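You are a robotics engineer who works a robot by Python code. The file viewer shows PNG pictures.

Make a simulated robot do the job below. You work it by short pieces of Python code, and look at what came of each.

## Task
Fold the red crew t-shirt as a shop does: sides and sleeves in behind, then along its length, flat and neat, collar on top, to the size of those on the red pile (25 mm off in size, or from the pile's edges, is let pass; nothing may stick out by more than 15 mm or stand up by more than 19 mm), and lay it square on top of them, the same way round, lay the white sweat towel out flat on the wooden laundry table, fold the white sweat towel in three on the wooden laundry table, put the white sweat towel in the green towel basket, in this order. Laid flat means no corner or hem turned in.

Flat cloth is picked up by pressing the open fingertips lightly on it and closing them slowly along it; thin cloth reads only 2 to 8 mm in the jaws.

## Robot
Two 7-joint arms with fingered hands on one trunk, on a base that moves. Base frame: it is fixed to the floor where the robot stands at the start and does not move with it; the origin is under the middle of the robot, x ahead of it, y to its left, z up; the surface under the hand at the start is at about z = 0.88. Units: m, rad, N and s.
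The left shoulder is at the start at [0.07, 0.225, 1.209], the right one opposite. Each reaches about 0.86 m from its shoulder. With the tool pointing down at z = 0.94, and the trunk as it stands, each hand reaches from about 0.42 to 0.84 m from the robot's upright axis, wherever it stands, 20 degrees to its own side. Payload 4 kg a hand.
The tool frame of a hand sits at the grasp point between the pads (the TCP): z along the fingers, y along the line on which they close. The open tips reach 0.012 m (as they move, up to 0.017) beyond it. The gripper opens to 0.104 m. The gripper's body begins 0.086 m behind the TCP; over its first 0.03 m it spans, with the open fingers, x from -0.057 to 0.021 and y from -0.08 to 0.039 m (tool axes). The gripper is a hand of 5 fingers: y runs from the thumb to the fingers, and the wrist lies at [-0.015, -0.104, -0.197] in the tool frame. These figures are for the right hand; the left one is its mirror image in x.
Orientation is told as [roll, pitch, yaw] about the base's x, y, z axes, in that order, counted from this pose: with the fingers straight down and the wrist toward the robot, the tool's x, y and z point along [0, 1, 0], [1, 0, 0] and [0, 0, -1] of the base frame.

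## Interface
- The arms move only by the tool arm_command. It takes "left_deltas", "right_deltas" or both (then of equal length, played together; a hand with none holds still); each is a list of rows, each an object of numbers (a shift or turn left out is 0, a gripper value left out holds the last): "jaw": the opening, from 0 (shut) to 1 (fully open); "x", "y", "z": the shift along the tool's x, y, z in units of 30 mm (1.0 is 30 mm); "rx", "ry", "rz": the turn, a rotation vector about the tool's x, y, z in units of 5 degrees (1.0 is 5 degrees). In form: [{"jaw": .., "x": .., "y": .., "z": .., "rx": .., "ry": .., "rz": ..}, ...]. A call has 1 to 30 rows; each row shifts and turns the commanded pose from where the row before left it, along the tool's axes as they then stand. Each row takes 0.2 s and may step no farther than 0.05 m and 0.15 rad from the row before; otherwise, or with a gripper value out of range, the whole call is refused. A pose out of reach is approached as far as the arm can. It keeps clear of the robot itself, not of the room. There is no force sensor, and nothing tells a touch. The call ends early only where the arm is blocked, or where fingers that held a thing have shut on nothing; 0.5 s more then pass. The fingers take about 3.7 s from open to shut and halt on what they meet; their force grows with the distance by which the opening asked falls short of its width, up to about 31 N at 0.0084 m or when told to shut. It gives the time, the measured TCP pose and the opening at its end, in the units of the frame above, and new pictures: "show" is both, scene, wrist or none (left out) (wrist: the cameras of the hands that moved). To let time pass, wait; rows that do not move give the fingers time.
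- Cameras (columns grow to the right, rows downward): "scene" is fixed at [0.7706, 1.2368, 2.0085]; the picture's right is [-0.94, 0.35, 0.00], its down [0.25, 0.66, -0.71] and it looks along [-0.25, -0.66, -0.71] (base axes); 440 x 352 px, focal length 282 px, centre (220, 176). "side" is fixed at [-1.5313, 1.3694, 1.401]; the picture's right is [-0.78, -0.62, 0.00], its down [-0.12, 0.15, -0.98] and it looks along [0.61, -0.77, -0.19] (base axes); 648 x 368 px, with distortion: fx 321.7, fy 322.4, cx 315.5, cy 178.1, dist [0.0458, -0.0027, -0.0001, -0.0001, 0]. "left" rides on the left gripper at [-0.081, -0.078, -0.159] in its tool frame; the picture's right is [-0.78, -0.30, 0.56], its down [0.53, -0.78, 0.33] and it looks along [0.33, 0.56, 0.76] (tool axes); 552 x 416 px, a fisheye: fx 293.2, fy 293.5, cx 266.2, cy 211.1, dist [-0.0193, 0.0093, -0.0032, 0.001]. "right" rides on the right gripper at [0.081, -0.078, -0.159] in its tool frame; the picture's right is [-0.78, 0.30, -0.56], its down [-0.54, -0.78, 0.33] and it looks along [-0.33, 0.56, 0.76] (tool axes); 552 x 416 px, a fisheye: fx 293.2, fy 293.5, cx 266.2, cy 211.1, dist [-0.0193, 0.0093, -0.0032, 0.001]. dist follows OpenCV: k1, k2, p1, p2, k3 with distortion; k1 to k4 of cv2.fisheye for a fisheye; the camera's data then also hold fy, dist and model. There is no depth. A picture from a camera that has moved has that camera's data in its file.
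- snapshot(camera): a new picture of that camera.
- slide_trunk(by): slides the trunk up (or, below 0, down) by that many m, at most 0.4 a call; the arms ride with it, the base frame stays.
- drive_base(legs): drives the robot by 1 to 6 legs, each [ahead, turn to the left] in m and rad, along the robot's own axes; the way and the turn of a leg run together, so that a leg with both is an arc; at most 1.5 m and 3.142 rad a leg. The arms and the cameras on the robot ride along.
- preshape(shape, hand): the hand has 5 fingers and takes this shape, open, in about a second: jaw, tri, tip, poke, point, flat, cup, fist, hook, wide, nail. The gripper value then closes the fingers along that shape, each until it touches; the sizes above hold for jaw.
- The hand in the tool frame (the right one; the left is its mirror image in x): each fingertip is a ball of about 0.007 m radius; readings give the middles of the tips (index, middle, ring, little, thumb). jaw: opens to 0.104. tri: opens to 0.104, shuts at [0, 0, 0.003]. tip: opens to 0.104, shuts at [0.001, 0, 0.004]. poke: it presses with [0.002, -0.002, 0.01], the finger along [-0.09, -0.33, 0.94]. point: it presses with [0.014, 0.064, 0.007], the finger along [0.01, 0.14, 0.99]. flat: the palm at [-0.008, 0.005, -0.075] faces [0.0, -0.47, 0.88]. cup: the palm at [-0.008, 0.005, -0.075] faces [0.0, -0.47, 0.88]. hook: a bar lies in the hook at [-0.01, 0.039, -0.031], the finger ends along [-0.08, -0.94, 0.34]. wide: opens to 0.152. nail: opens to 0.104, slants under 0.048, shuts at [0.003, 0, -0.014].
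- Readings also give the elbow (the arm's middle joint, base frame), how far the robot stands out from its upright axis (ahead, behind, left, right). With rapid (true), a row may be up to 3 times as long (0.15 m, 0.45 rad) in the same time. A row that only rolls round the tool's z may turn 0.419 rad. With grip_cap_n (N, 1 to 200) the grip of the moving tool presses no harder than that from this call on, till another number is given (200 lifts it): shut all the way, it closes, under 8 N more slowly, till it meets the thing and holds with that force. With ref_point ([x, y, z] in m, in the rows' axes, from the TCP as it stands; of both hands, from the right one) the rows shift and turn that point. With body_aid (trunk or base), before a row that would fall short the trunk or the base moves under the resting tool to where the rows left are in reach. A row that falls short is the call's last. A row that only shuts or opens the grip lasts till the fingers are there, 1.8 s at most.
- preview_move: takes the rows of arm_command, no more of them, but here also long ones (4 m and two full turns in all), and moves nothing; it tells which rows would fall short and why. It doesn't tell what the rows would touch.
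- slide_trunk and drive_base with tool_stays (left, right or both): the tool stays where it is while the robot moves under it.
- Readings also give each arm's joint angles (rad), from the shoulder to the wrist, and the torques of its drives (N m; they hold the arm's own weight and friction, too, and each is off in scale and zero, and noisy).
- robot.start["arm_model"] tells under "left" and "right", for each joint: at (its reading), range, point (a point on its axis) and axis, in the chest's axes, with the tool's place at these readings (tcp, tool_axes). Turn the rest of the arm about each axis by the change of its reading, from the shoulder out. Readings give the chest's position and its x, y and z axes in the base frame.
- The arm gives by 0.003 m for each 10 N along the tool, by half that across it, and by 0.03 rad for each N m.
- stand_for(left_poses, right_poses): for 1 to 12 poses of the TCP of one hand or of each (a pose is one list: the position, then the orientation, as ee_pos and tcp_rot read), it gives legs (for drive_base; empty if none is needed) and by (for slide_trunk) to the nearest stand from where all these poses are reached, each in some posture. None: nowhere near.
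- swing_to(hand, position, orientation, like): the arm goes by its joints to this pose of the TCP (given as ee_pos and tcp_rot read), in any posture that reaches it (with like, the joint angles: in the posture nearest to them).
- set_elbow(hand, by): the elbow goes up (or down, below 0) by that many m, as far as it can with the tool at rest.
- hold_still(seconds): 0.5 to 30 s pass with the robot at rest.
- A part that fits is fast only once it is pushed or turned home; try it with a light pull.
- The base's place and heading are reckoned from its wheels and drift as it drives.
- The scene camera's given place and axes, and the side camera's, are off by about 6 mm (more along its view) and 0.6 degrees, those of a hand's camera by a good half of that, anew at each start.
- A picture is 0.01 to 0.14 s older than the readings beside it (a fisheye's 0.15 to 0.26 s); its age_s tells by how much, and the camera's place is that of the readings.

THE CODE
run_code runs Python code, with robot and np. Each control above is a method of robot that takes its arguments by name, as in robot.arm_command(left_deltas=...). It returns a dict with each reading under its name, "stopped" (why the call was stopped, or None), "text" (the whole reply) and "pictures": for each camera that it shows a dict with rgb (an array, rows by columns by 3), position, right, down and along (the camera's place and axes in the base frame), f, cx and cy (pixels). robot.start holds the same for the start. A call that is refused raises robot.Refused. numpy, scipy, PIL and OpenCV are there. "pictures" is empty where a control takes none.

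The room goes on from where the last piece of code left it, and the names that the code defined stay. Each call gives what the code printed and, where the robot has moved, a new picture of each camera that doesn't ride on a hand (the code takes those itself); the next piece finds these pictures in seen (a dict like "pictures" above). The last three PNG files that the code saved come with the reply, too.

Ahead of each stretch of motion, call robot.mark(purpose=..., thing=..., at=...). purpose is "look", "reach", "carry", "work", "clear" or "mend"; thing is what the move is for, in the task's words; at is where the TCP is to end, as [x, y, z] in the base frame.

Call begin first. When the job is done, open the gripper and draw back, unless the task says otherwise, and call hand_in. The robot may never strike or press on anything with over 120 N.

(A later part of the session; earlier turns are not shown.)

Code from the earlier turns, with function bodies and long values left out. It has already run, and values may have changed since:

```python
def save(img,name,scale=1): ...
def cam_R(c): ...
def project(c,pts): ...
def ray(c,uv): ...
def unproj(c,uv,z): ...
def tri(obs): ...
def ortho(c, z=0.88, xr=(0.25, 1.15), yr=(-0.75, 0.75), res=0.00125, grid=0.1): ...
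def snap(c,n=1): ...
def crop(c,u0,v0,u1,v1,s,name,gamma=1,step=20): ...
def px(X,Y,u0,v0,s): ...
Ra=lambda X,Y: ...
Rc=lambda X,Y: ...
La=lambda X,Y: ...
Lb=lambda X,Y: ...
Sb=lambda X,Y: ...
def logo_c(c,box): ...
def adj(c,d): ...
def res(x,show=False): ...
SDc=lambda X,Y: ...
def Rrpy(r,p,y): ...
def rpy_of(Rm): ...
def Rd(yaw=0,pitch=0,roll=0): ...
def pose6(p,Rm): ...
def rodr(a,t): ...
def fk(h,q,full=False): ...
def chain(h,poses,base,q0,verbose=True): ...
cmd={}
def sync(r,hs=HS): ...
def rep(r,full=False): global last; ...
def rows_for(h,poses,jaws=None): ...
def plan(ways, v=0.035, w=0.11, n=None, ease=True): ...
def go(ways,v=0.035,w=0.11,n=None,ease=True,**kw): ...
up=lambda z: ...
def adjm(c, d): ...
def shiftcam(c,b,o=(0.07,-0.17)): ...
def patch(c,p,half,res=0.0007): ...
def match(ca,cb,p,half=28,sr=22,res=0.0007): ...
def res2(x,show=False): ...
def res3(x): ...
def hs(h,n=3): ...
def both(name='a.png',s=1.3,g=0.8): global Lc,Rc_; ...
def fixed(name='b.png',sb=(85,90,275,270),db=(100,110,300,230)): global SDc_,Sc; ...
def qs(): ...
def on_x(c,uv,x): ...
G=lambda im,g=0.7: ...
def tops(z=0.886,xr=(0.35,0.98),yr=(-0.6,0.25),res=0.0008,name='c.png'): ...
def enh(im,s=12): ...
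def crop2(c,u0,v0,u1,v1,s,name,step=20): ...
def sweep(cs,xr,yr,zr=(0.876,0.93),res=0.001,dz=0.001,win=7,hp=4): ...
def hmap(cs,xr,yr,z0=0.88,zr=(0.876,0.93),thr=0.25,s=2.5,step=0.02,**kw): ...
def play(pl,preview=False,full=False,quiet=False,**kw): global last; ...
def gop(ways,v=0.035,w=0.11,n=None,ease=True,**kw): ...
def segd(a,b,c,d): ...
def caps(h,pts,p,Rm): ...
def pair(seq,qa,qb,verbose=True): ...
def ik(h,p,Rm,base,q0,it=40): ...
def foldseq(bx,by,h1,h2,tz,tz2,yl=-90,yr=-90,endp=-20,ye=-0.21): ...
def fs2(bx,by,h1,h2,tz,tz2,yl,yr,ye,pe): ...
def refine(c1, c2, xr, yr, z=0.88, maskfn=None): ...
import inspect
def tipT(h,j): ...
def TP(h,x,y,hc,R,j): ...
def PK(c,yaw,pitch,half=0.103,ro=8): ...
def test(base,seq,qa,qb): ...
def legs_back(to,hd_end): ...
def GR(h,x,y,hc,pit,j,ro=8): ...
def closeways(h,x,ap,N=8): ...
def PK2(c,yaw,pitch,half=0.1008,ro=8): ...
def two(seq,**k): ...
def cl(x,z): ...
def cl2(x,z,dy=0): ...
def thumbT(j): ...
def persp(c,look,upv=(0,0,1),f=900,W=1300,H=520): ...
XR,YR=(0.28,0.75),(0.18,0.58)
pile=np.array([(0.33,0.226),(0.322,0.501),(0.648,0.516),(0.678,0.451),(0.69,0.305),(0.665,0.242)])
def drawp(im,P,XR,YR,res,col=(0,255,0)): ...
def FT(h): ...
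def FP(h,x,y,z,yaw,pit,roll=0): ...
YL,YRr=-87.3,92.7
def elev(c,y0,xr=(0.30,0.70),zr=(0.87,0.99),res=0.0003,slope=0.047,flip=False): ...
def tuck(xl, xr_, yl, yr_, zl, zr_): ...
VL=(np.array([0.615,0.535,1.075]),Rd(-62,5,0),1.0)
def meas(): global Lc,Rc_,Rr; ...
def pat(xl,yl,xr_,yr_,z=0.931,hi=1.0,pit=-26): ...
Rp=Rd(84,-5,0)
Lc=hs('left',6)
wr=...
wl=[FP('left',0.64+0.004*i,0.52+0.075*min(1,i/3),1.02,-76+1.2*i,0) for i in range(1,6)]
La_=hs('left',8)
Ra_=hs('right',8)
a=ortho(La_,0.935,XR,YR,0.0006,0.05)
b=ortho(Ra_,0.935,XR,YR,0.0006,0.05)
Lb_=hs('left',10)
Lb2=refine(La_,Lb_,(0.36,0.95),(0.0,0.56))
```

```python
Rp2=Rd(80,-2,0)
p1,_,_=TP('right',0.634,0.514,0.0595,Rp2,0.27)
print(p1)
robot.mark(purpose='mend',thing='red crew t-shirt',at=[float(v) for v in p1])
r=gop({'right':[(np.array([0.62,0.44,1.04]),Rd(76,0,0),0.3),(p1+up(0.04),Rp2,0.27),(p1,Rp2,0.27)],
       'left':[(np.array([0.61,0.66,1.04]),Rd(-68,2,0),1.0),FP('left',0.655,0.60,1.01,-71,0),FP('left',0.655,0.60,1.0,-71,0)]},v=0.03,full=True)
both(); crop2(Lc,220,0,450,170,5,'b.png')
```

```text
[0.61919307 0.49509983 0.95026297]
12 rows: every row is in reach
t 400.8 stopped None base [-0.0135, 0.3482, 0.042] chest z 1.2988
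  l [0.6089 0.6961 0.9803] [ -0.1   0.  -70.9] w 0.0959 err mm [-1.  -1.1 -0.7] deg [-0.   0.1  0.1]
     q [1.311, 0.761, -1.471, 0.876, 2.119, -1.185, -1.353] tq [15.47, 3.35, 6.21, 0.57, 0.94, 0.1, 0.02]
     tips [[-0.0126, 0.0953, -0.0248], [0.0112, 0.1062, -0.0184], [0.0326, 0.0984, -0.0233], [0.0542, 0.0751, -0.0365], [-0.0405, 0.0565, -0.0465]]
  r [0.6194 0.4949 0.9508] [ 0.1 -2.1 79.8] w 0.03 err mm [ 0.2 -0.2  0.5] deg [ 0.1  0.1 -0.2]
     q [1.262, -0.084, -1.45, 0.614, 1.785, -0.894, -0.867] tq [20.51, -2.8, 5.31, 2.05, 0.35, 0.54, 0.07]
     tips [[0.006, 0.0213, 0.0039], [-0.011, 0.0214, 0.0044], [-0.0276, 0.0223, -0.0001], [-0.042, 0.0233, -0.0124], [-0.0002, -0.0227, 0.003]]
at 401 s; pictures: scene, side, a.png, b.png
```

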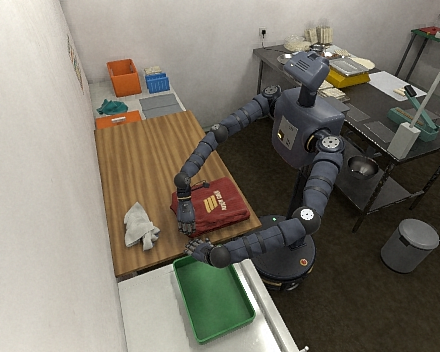

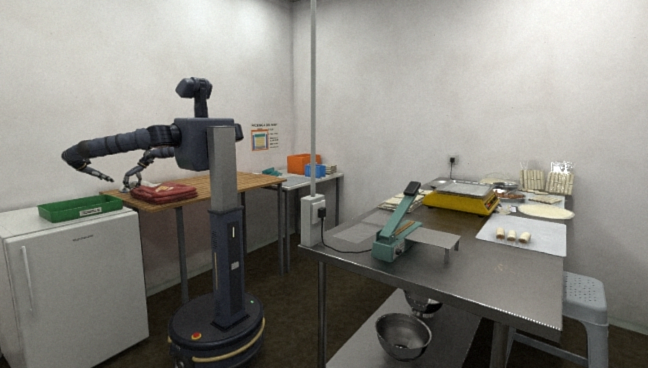

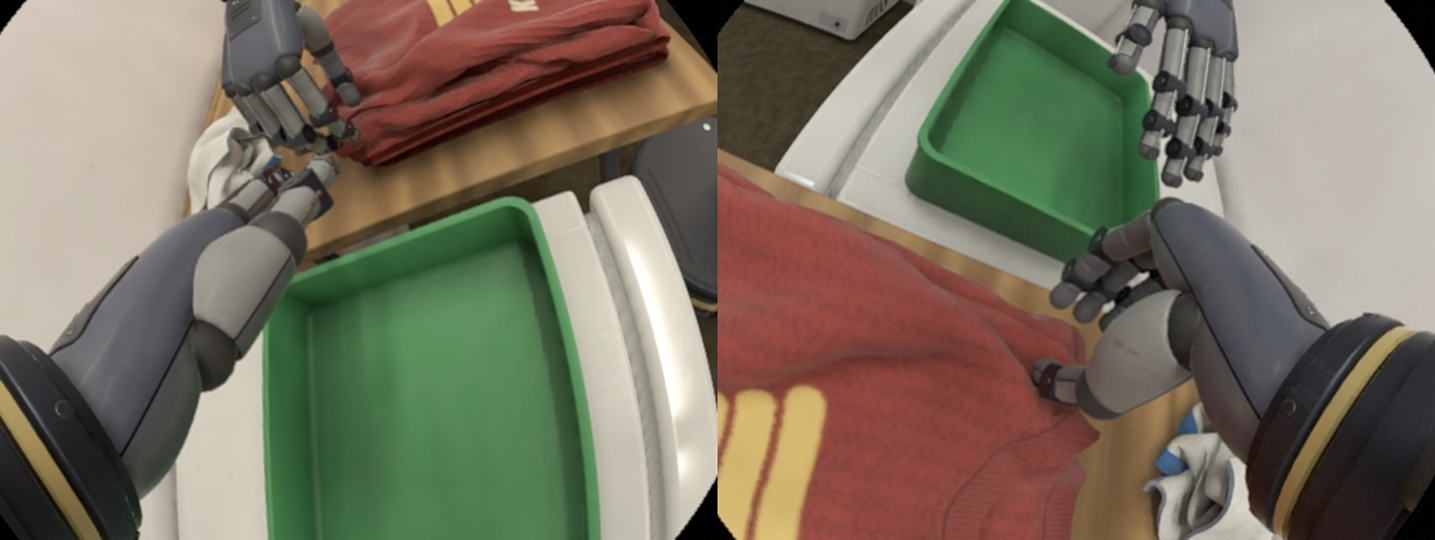

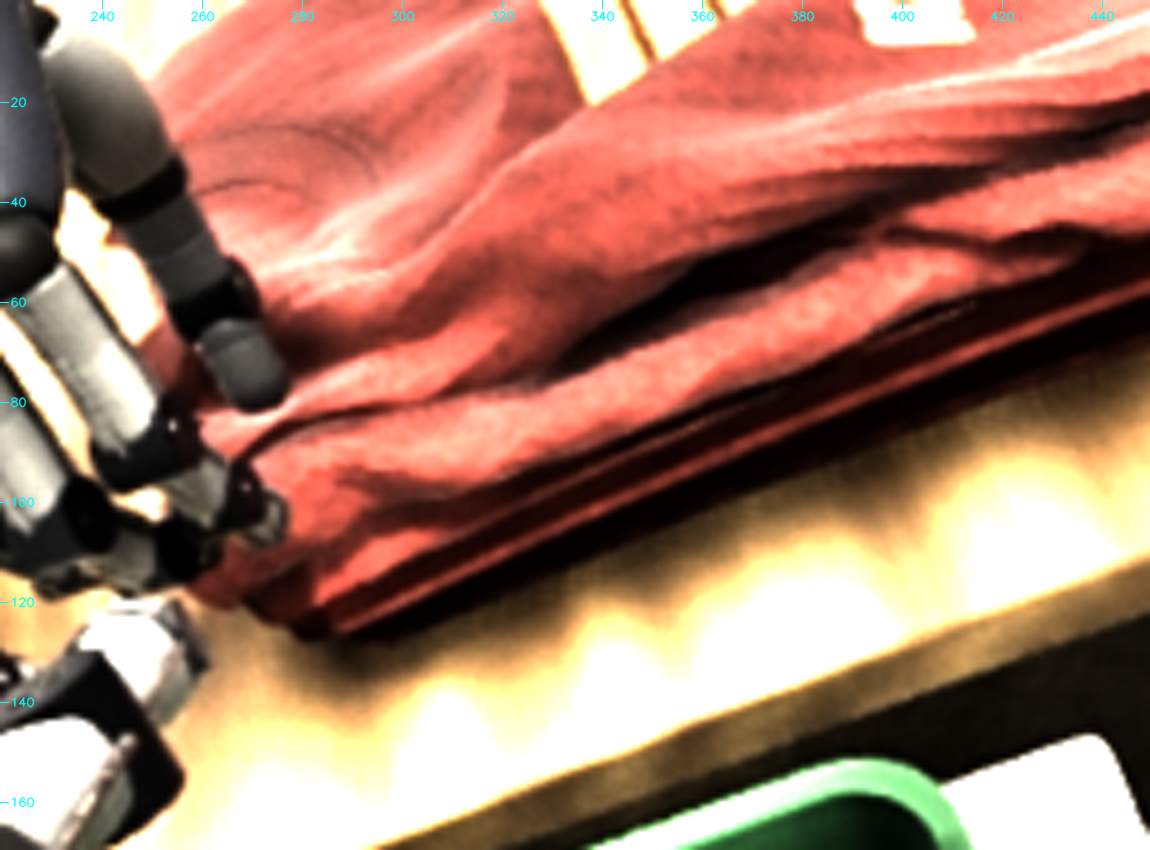

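```python
Rp3=Rd(80,-8,0)
th=p1+Rp2@thumbT(0.27)
def TH(h,th,R,j): return (np.array(th)-R@thumbT(j),R,j)
r=gop({'right':[TH('right',th+np.array([0.001,0.003,-0.004]),Rp3,0.27),TH('right',th+np.array([0.004,0.019,-0.005]),Rp3,0.27)]},v=0.008)
both('b.png')
robot.mark(purpose='clear',thing='red crew t-shirt',at=[0.62,0.27,1.07])
pp,_=cmd['right']
r=gop({'right':[(pp+up(0.04),Rp3,0.3),(np.array([0.62,0.38,1.05]),Rd(72,2,0),0.4),(np.array([0.62,0.27,1.072]),Rd(66,5,0),0.4)],
       'left':[FP('left',0.655,0.60,1.01,-71,0),(np.array([0.61,0.65,1.04]),Rd(-67,3,0),1.0),(np.array([0.605,0.595,1.065]),Rd(-64,5,0),1.0)]},v=0.03)
La_=hs('left',8); Ra_=hs('right',8)
a=ortho(La_,0.935,XR,YR,0.0006,0.05); b=ortho(Ra_,0.935,XR,YR,0.0006,0.05)
save(np.concatenate([drawp(a,pile,XR,YR,0.0006),drawp(b,pile,XR,YR,0.0006)],1),'a.png')
```

```text
5 rows: every row is in reach
t 402.3 stopped None base [-0.0135, 0.3482, 0.041] chest z 1.2988
  l [0.6091 0.6962 0.98  ] [ -0.1   0.  -70.9] w 0.0959 err mm [-0.8 -1.  -1. ] deg [-0.   0.1  0.1]
  r [0.6237 0.5136 0.9481] [-0.2 -8.1 80. ] w 0.0289 err mm [ 0.6 -0.1  0.6] deg [ 0.  -0.2 -0. ]
12 rows: every row is in reach
t 405.2 stopped None base [-0.0135, 0.3482, 0.042] chest z 1.2976
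  l [0.6041 0.5949 1.0641] [  0.1   5.  -63.8] w 0.0959 err mm [-0.9 -0.1 -0.9] deg [ 0.  -0.1  0.2]
  r [0.6183 0.2689 1.0719] [-0.1  4.9 65.6] w 0.0413 err mm [-1.7 -1.1 -0.1] deg [ 0.  -0.1 -0.4]
at 405 s; pictures: scene, side, b.png, a.png
```

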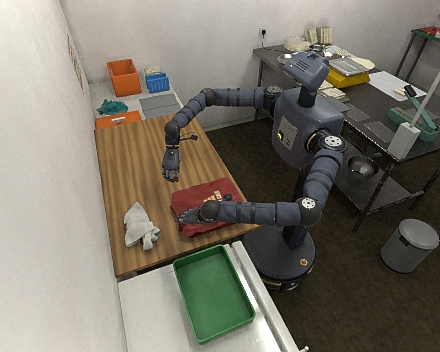

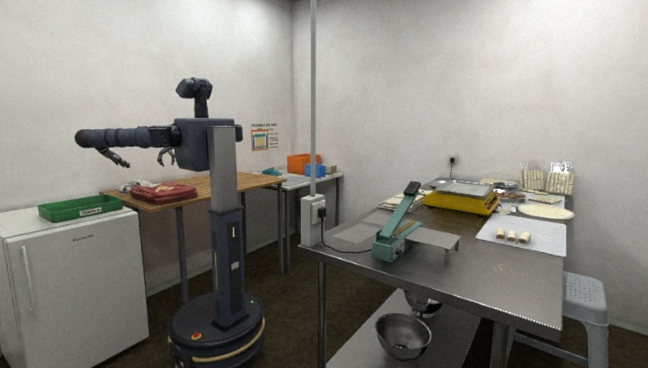

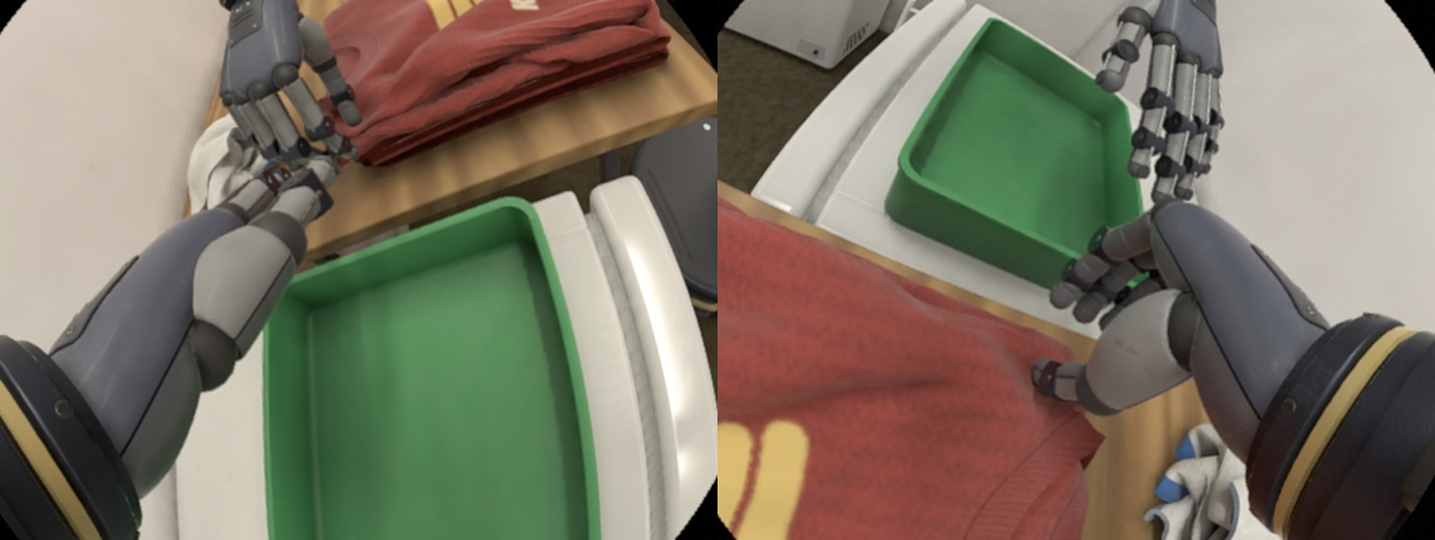

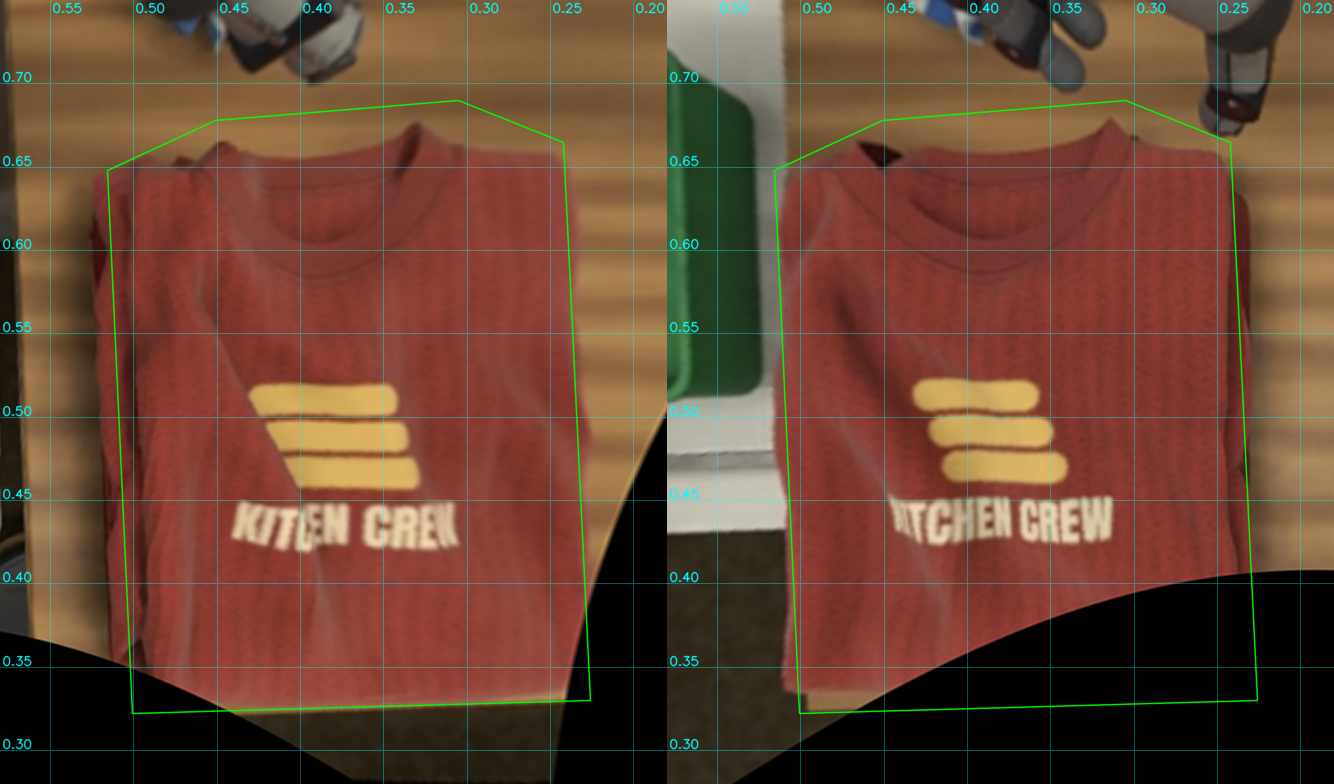

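```python
robot.mark(purpose='work',thing='red crew t-shirt',at=[0.48,0.57,0.9])
r=gop({'left':[FP('left',0.52,0.47,1.01,-84,-10),FP('left',0.497,0.462,0.975,YL,-16),FP('left',0.497,0.462,0.943,YL,-16)]},v=0.028)
r=gop({'left':[FP('left',0.495,0.480,0.941,YL,-17)]},v=0.007)
both('b.png'); fixed('c.png',sb=(150,160,270,260),db=(110,150,220,220))
```

```text
11 rows: every row is in reach
t 407.9 stopped None base [-0.0135, 0.3482, 0.042] chest z 1.3001
  l [0.4809 0.5574 0.8954] [ -0.1 -16.2 -87.1] w 0.0959 err mm [-0.5 -1.2  0. ] deg [-0.2  0.1  0.2]
  r [0.6192 0.2694 1.0724] [-0.1  5.  65.6] w 0.0413 err mm [-0.8 -0.6  0.4] deg [-0.  -0.1 -0.4]
5 rows: every row is in reach
t 409.2 stopped None base [-0.0135, 0.3482, 0.042] chest z 1.2987
  l [0.4782 0.5749 0.8912] [ -0.4 -17.2 -87.1] w 0.0959 err mm [-1.3 -0.9 -0.5] deg [-0.2  0.4  0.1]
  r [0.6192 0.2694 1.0724] [-0.1  5.  65.6] w 0.0413 err mm [-0.8 -0.6  0.4] deg [-0.  -0.1 -0.4]
at 410 s; pictures: scene, side, b.png, c.png
```

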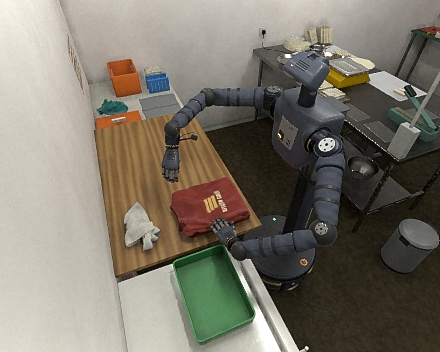

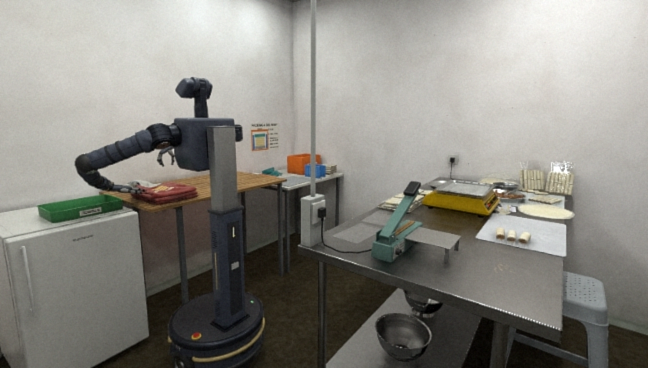

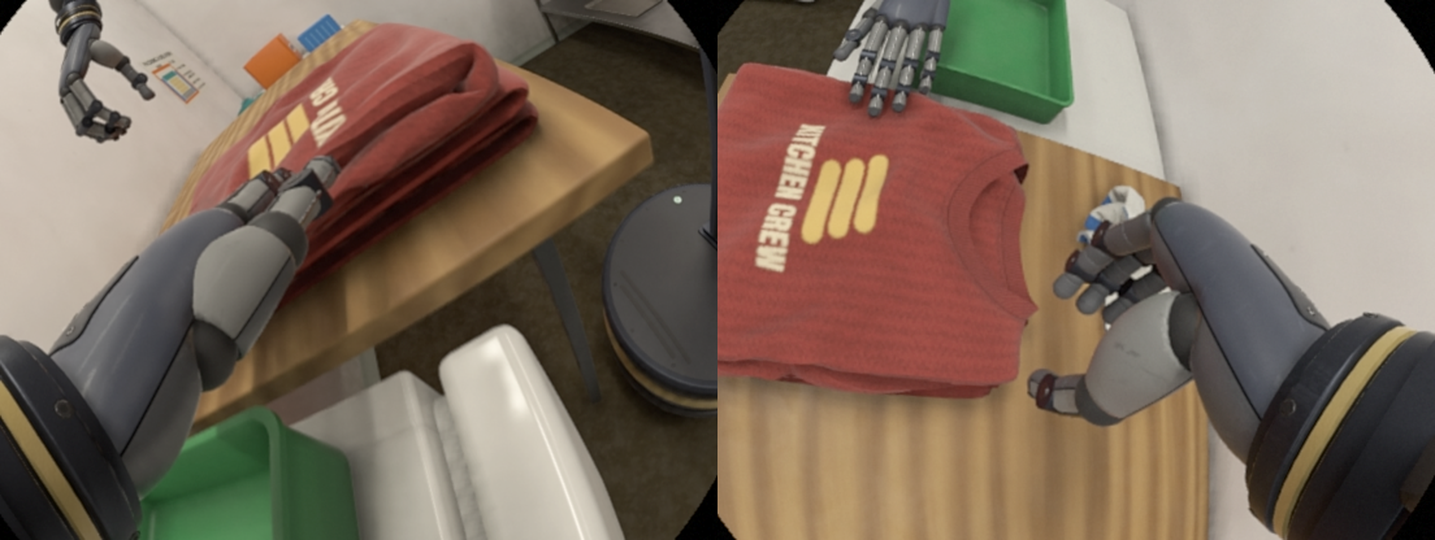

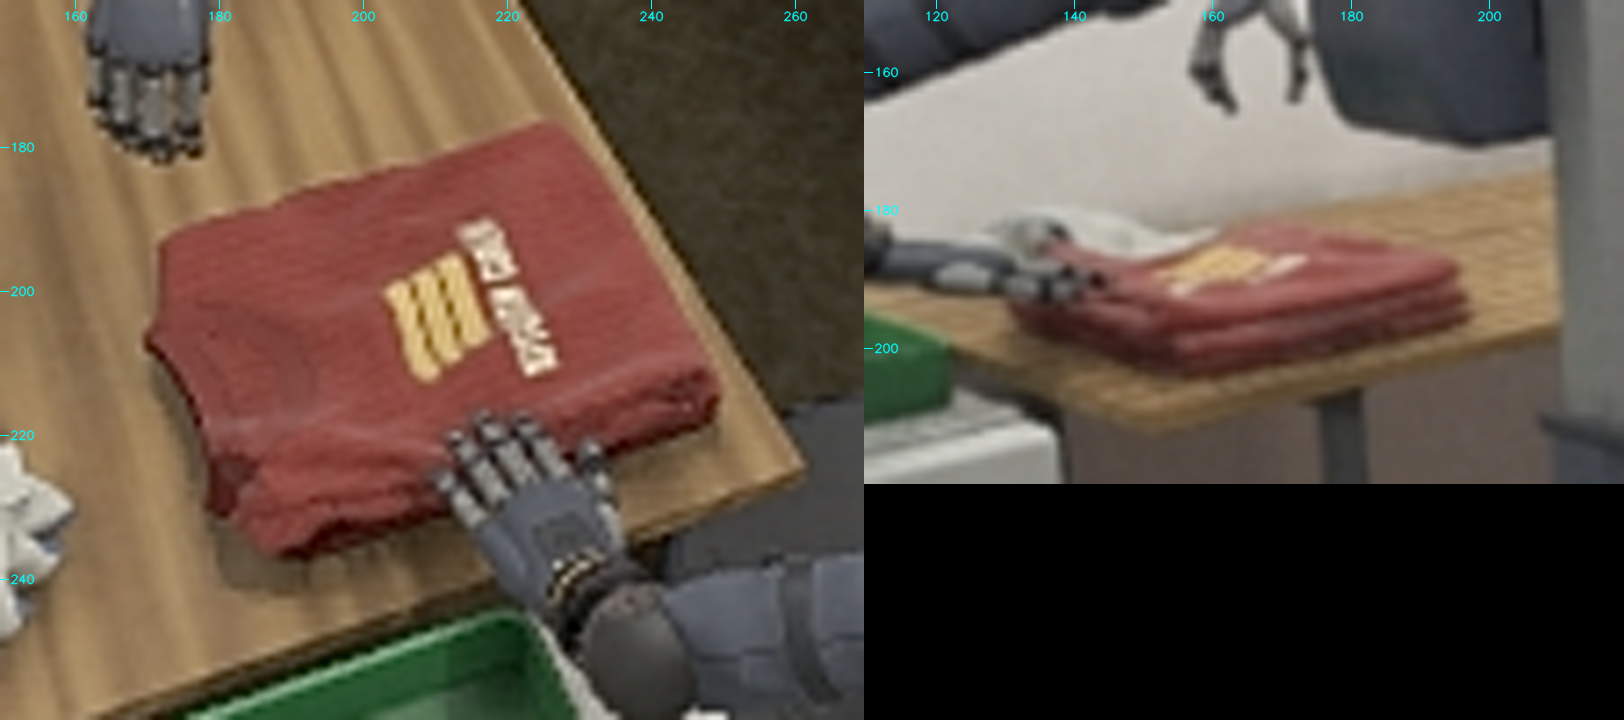

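```python
r=gop({'left':[FP('left',0.495,0.479,0.931,YL,-25)]},v=0.008)
r=gop({'left':[FP('left',0.497,0.479,0.965,YL,-22),FP('left',0.55,0.46,0.995,-84,-22),FP('left',0.612,0.425,0.99,-80,-22)]},v=0.03)
r=gop({'left':[FP('left',0.614,0.427,0.945,-80,-23),FP('left',0.616,0.432,0.929,-80,-24)]},v=0.014,full=True)
both('b.png')
r=gop({'left':[FP('left',0.616,0.432,0.98,-80,-22),FP('left',0.51,0.45,0.985,-85,-23),FP('left',0.40,0.455,0.975,YL,-24)]},v=0.035)
r=gop({'left':[FP('left',0.40,0.457,0.942,YL,-25),FP('left',0.40,0.46,0.930,YL,-25)]},v=0.014)
both('a.png'); fixed('c.png',sb=(150,160,270,260),db=(110,150,220,220))
```

```text
6 rows: every row is in reach
t 412.2 stopped None base [-0.0135, 0.3482, 0.042] chest z 1.2988
  l [0.4789 0.5659 0.8703] [  0.  -25.9 -87.2] w 0.0 err mm [-0.9 -1.1  1.6] deg [-0.9 -0.   0.1]
  r [0.6189 0.2694 1.0724] [-0.1  5.  65.6] w 0.0413 err mm [-1.1 -0.6  0.4] deg [-0.  -0.1 -0.4]
8 rows: every row is in reach
t 414.3 stopped None base [-0.0135, 0.3482, 0.042] chest z 1.2993
  l [0.5844 0.5127 0.9321] [ -0.3 -22.1 -79.7] w 0.0 err mm [-0.8 -0.7 -0.4] deg [-0.2  0.2  0.2]
  r [0.6193 0.2694 1.0722] [-0.1  5.  65.6] w 0.0413 err mm [-0.7 -0.6  0.2] deg [-0.  -0.1 -0.4]
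7 rows: every row is in reach
t 416.2 stopped None base [-0.0135, 0.3482, 0.041] chest z 1.2993
  l [0.589  0.5156 0.8704] [  0.  -24.7 -80.2] w 0.0 err mm [-0.6 -2.8  2.1] deg [-0.7 -0.1 -0.2]
     q [0.965, 0.489, -1.281, 0.724, 2.424, -1.082, -1.789] tq [12.29, 5.18, 3.39, 0.05, -0.19, 0.2, -0.24]
     tips [[-0.012, 0.0988, -0.026], [0.0108, 0.1057, -0.0201], [0.0325, 0.0975, -0.0236], [0.0542, 0.0751, -0.0365], [-0.041, 0.0565, -0.0466]]
  r [0.6187 0.2689 1.0725] [-0.1  4.9 65.6] w 0.0413 err mm [-1.3 -1.1  0.5] deg [ 0.  -0.1 -0.4]
     q [1.52, 0.571, -1.553, 1.309, 1.752, -1.031, -0.428] tq [18.87, -0.57, 8.26, 0.21, 0.16, 0.6, 0.02]
     tips [[0.0061, 0.0272, 0.0042], [-0.0108, 0.0264, 0.0042], [-0.0268, 0.028, -0.0004], [-0.0433, 0.0304, -0.0125], [-0.0016, -0.0292, 0.0035]]
10 rows: every row is in reach
t 419.5 stopped None base [-0.0135, 0.3482, 0.042] chest z 1.299
  l [0.384  0.543  0.9143] [ -0.1 -24.  -86.8] w 0.0959 err mm [-0.8 -1.   0. ] deg [-0.   0.1  0.5]
  r [0.6191 0.2695 1.0723] [-0.1  5.  65.6] w 0.0413 err mm [-0.9 -0.5  0.3] deg [-0.  -0.1 -0.4]
6 rows: every row is in reach
t 421.2 stopped None base [-0.0135, 0.3482, 0.041] chest z 1.2991
  l [0.3844 0.5458 0.8693] [ -0.1 -25.6 -87. ] w 0.0959 err mm [-0.4 -2.2  1.6] deg [-0.6  0.1  0.3]
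  r [0.619  0.2691 1.0723] [-0.1  5.  65.6] w 0.0413 err mm [-1.  -0.9  0.3] deg [-0.  -0.1 -0.4]
at 422 s; pictures: scene, side, b.png, a.png, c.png
```

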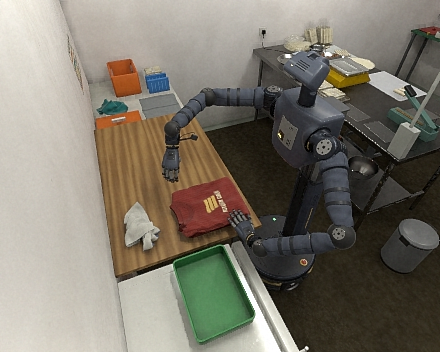

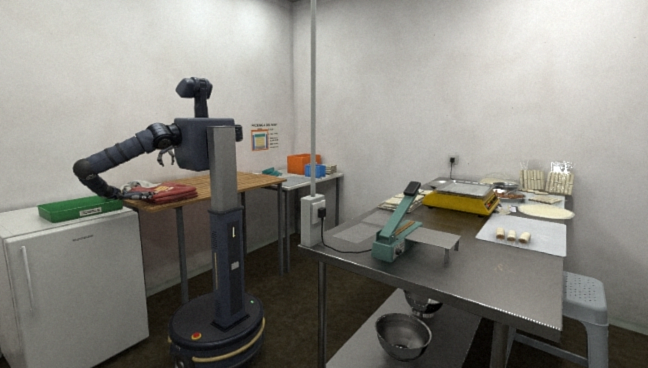

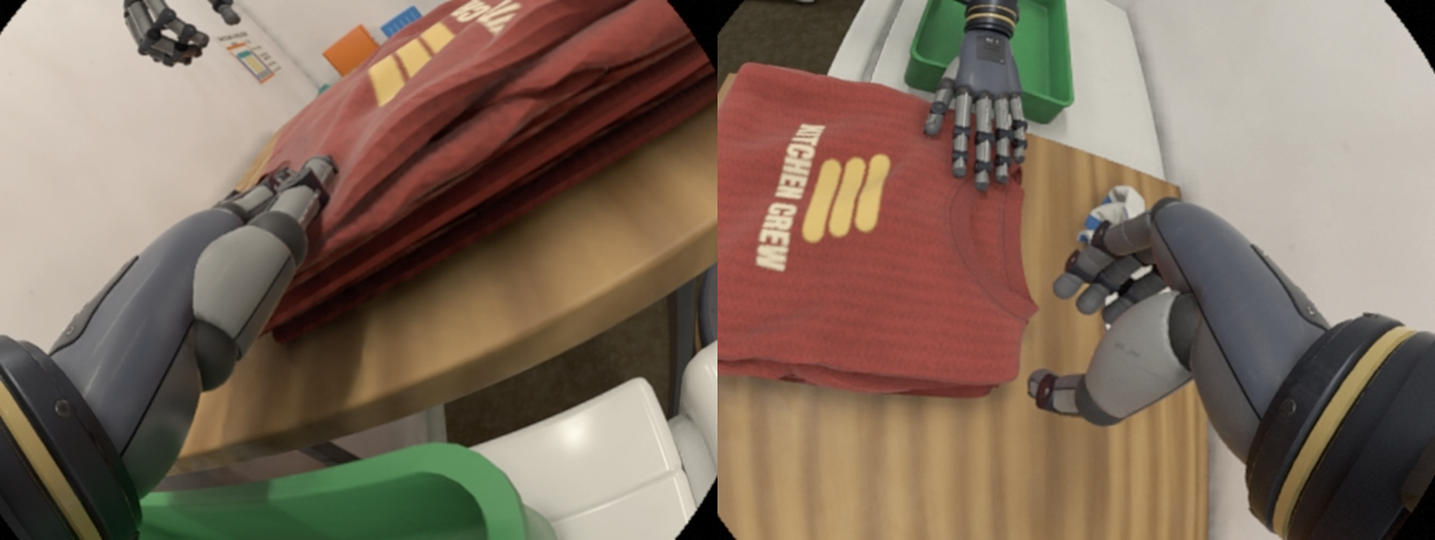

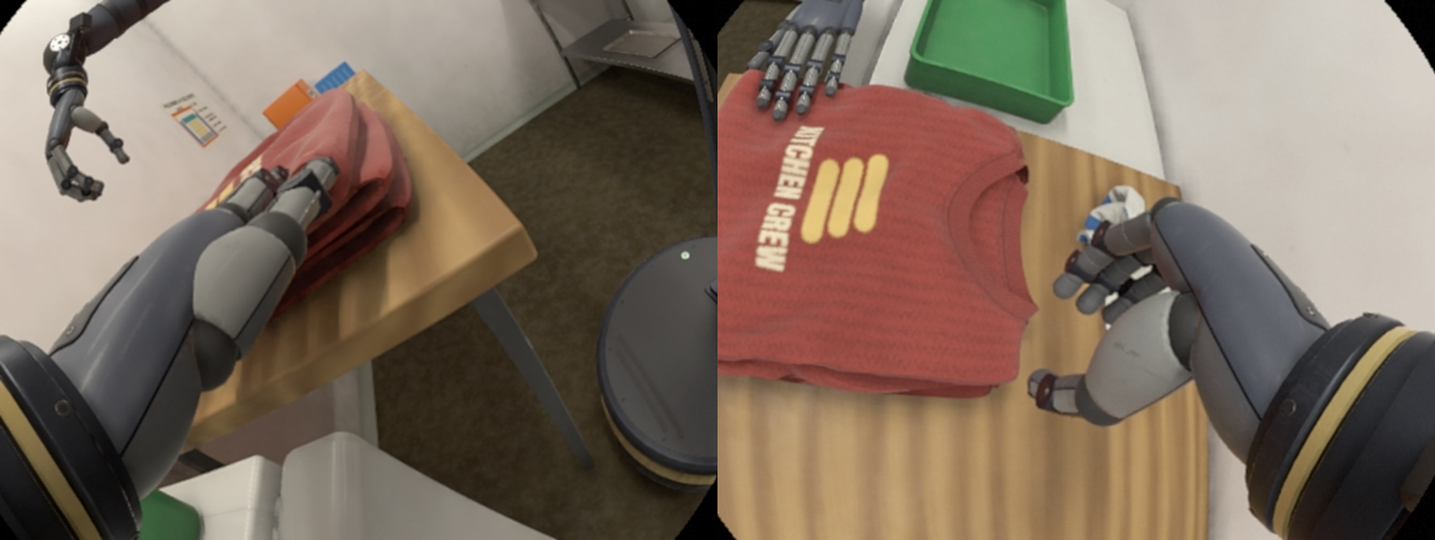

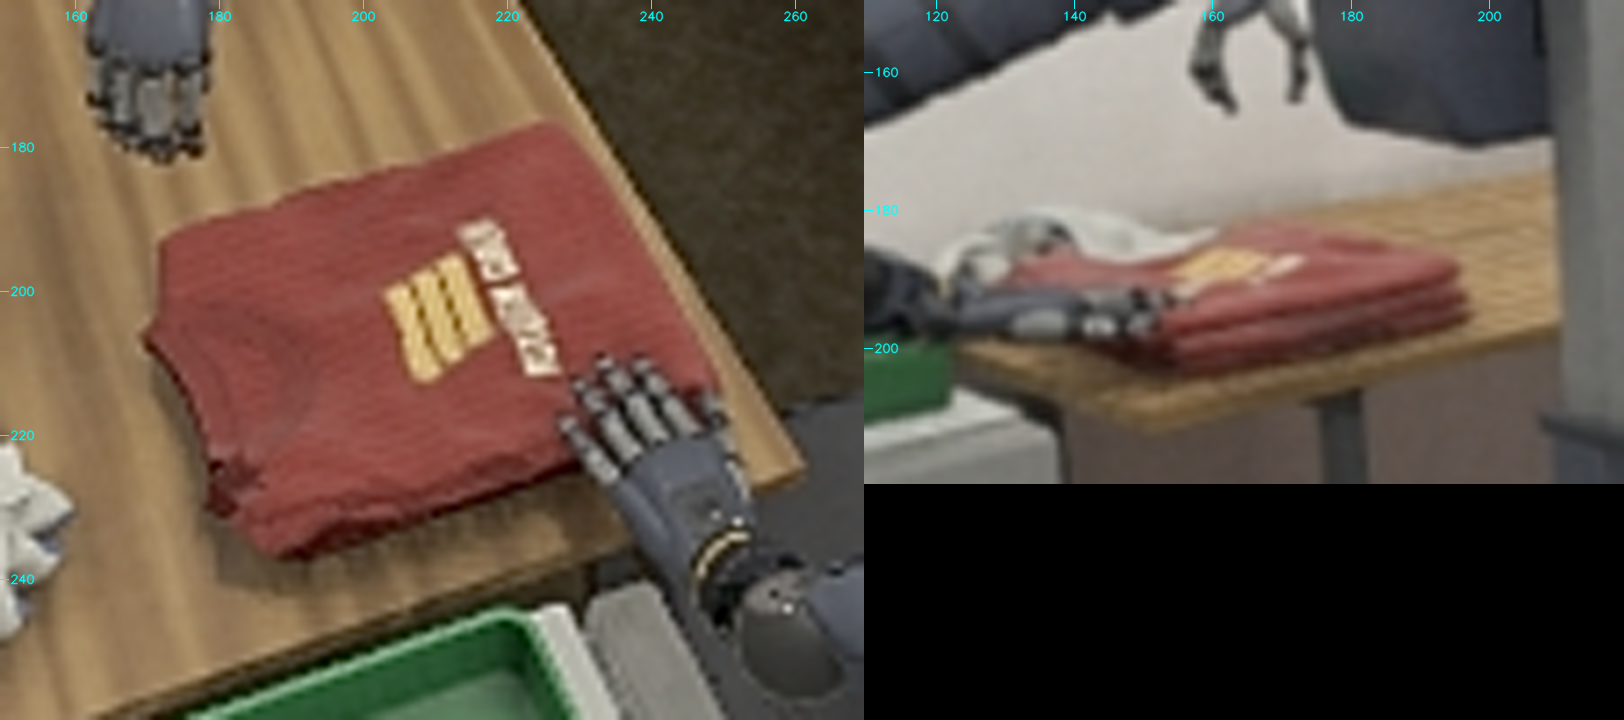

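```python
robot.mark(purpose='clear',thing='red crew t-shirt',at=[0.615,0.535,1.075])
r=gop({'left':[FP('left',0.40,0.46,0.985,YL,-22),FP('left',0.50,0.48,1.05,-76,-6),(np.array([0.565,0.595,1.08]),Rd(-64,5,0),1.0)]})
La_=hs('left',10)
r=gop({'left':[(np.array([0.59,0.53,1.08]),Rd(-62,5,0),1.0)]})
Lb_=hs('left',10)
Lb2=refine(La_,Lb_,(0.31,0.95),(0.0,0.56))
save(hmap([La_,Lb2],(0.31,0.70),(0.20,0.55),z0=0.914,zr=(0.915,0.975)),'a.png')
Ra_=hs('right',8)
a=ortho(Lb_,0.932,XR,YR,0.0006,0.05); b=ortho(Ra_,0.932,XR,YR,0.0006,0.05)
save(np.concatenate([drawp(a,pile,XR,YR,0.0006),drawp(b,pile,XR,YR,0.0006)],1),'b.png')
fixed('c.png',sb=(150,160,270,260),db=(110,150,220,220))
```

```text
11 rows: every row is in reach
t 424.7 stopped None base [-0.0135, 0.3482, 0.042] chest z 1.2989
  l [0.5644 0.5948 1.0798] [ -0.2   4.9 -64. ] w 0.0 err mm [-0.6 -0.2 -0.2] deg [-0.2  0.2  0. ]
  r [0.6192 0.2694 1.0724] [-0.1  5.  65.6] w 0.0413 err mm [-0.8 -0.6  0.4] deg [-0.  -0.1 -0.4]
4 rows: every row is in reach
t 425.9 stopped None base [-0.0135, 0.3482, 0.042] chest z 1.2993
  l [0.5897 0.53   1.0798] [ -0.3   5.1 -62.1] w 0.0 err mm [-0.3  0.  -0.2] deg [-0.   0.3 -0.1]
  r [0.6195 0.2693 1.072 ] [-0.1  5.  65.6] w 0.0413 err mm [-0.5 -0.7  0. ] deg [-0.  -0.1 -0.4]
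refine 27362 [ 1.7  1.   1.7 -2.8  5.9 -2.5]
at 426 s; pictures: scene, side, a.png, b.png, c.png
```

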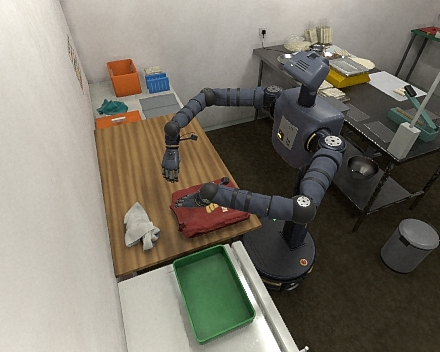

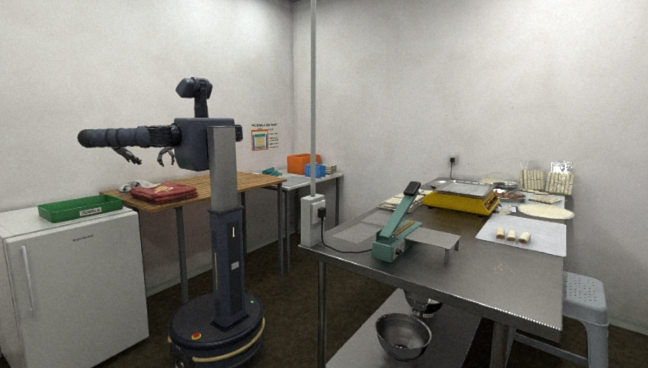

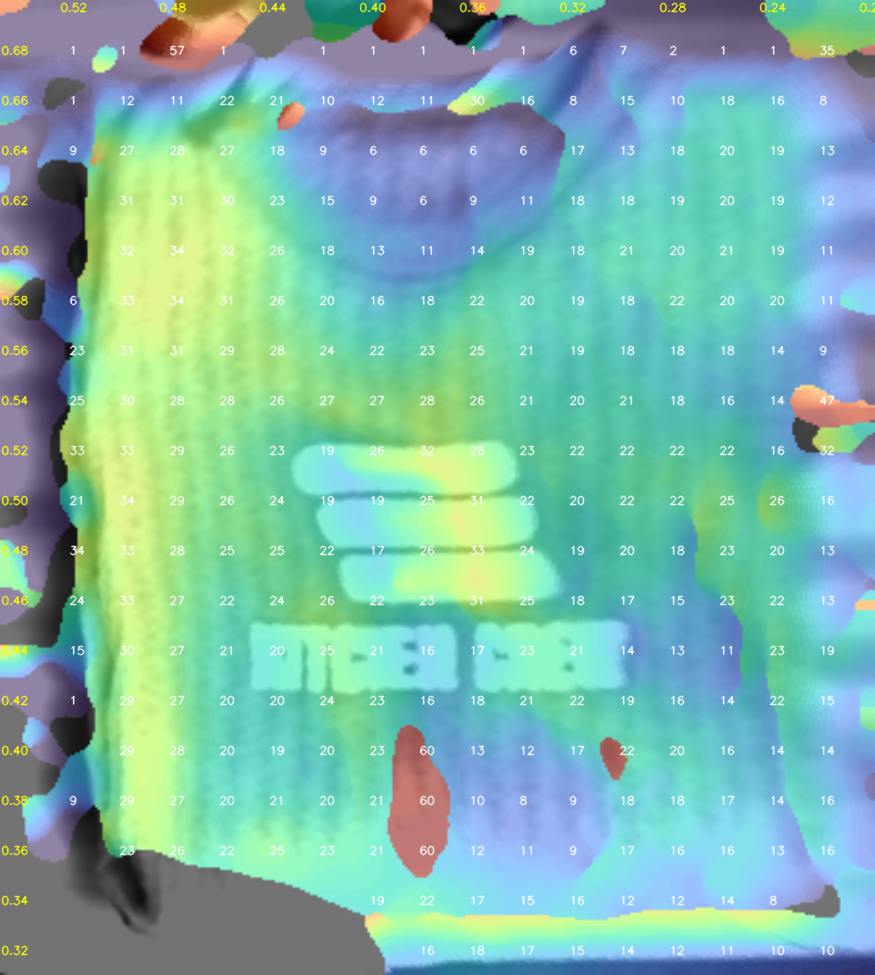

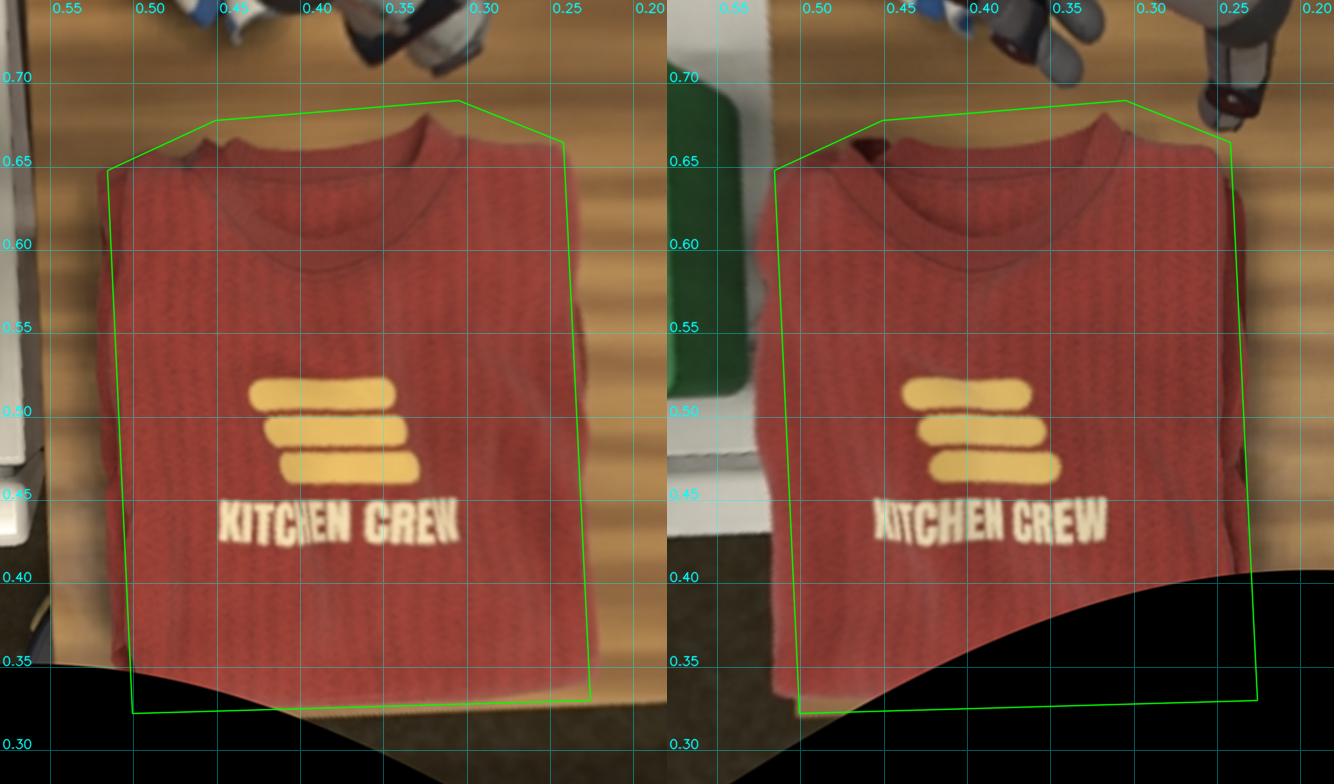

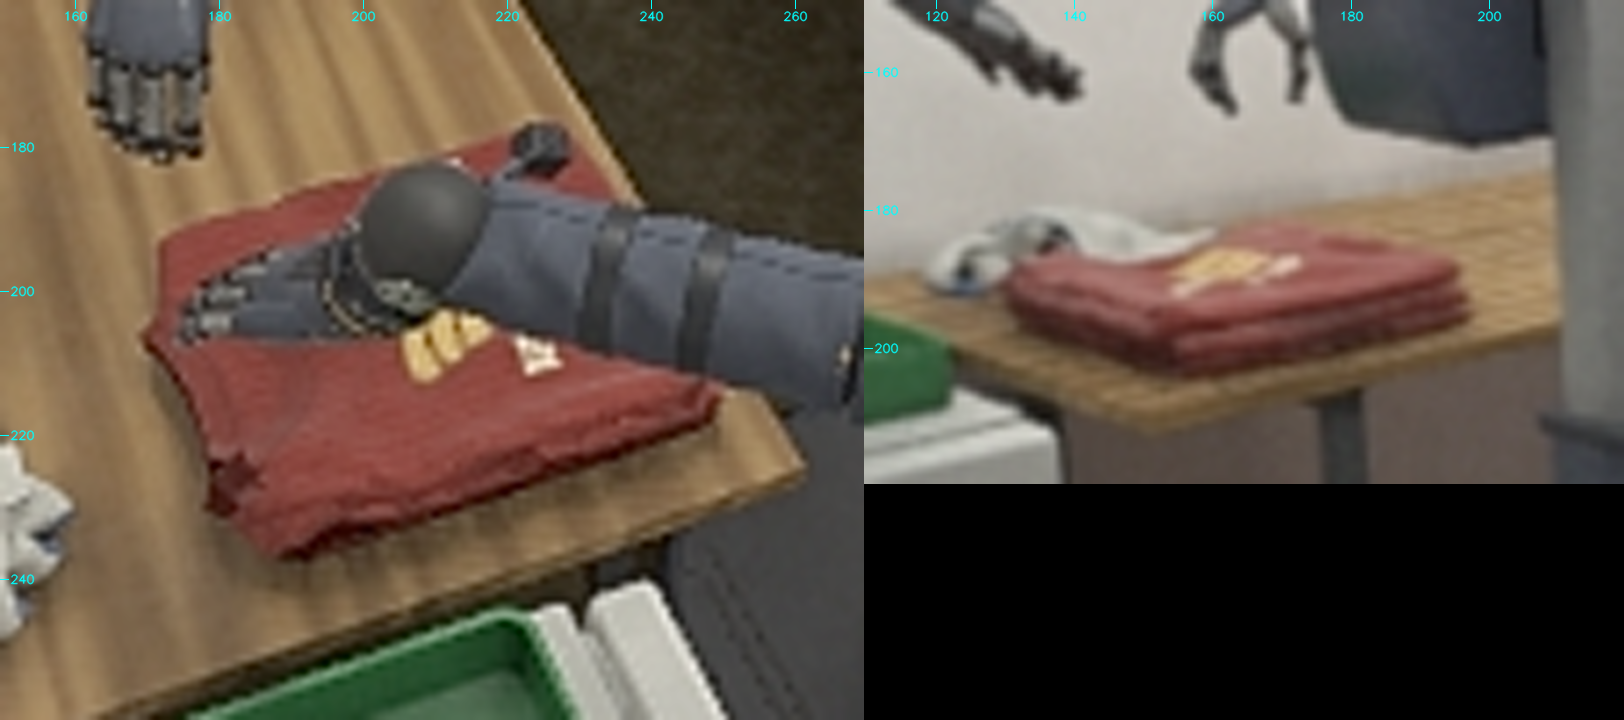

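```python
Rr=refine(Lb_,Ra_,(0.31,0.95),(-0.1,0.56))
Laa=refine(Lb_,La_,(0.31,0.95),(0.0,0.56))
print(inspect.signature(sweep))
save(hmap([Lb_,Rr],(0.31,0.70),(0.20,0.55),z0=0.914,zr=(0.915,0.965),s=4),'a.png')
save(hmap([Lb_,Laa,Rr],(0.31,0.70),(0.20,0.55),z0=0.914,zr=(0.915,0.965),s=3),'b.png')
```

```text
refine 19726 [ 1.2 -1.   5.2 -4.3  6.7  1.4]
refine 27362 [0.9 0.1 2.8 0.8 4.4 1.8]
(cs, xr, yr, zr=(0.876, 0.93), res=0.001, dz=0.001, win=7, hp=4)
at 426 s; pictures: a.png, b.png
```

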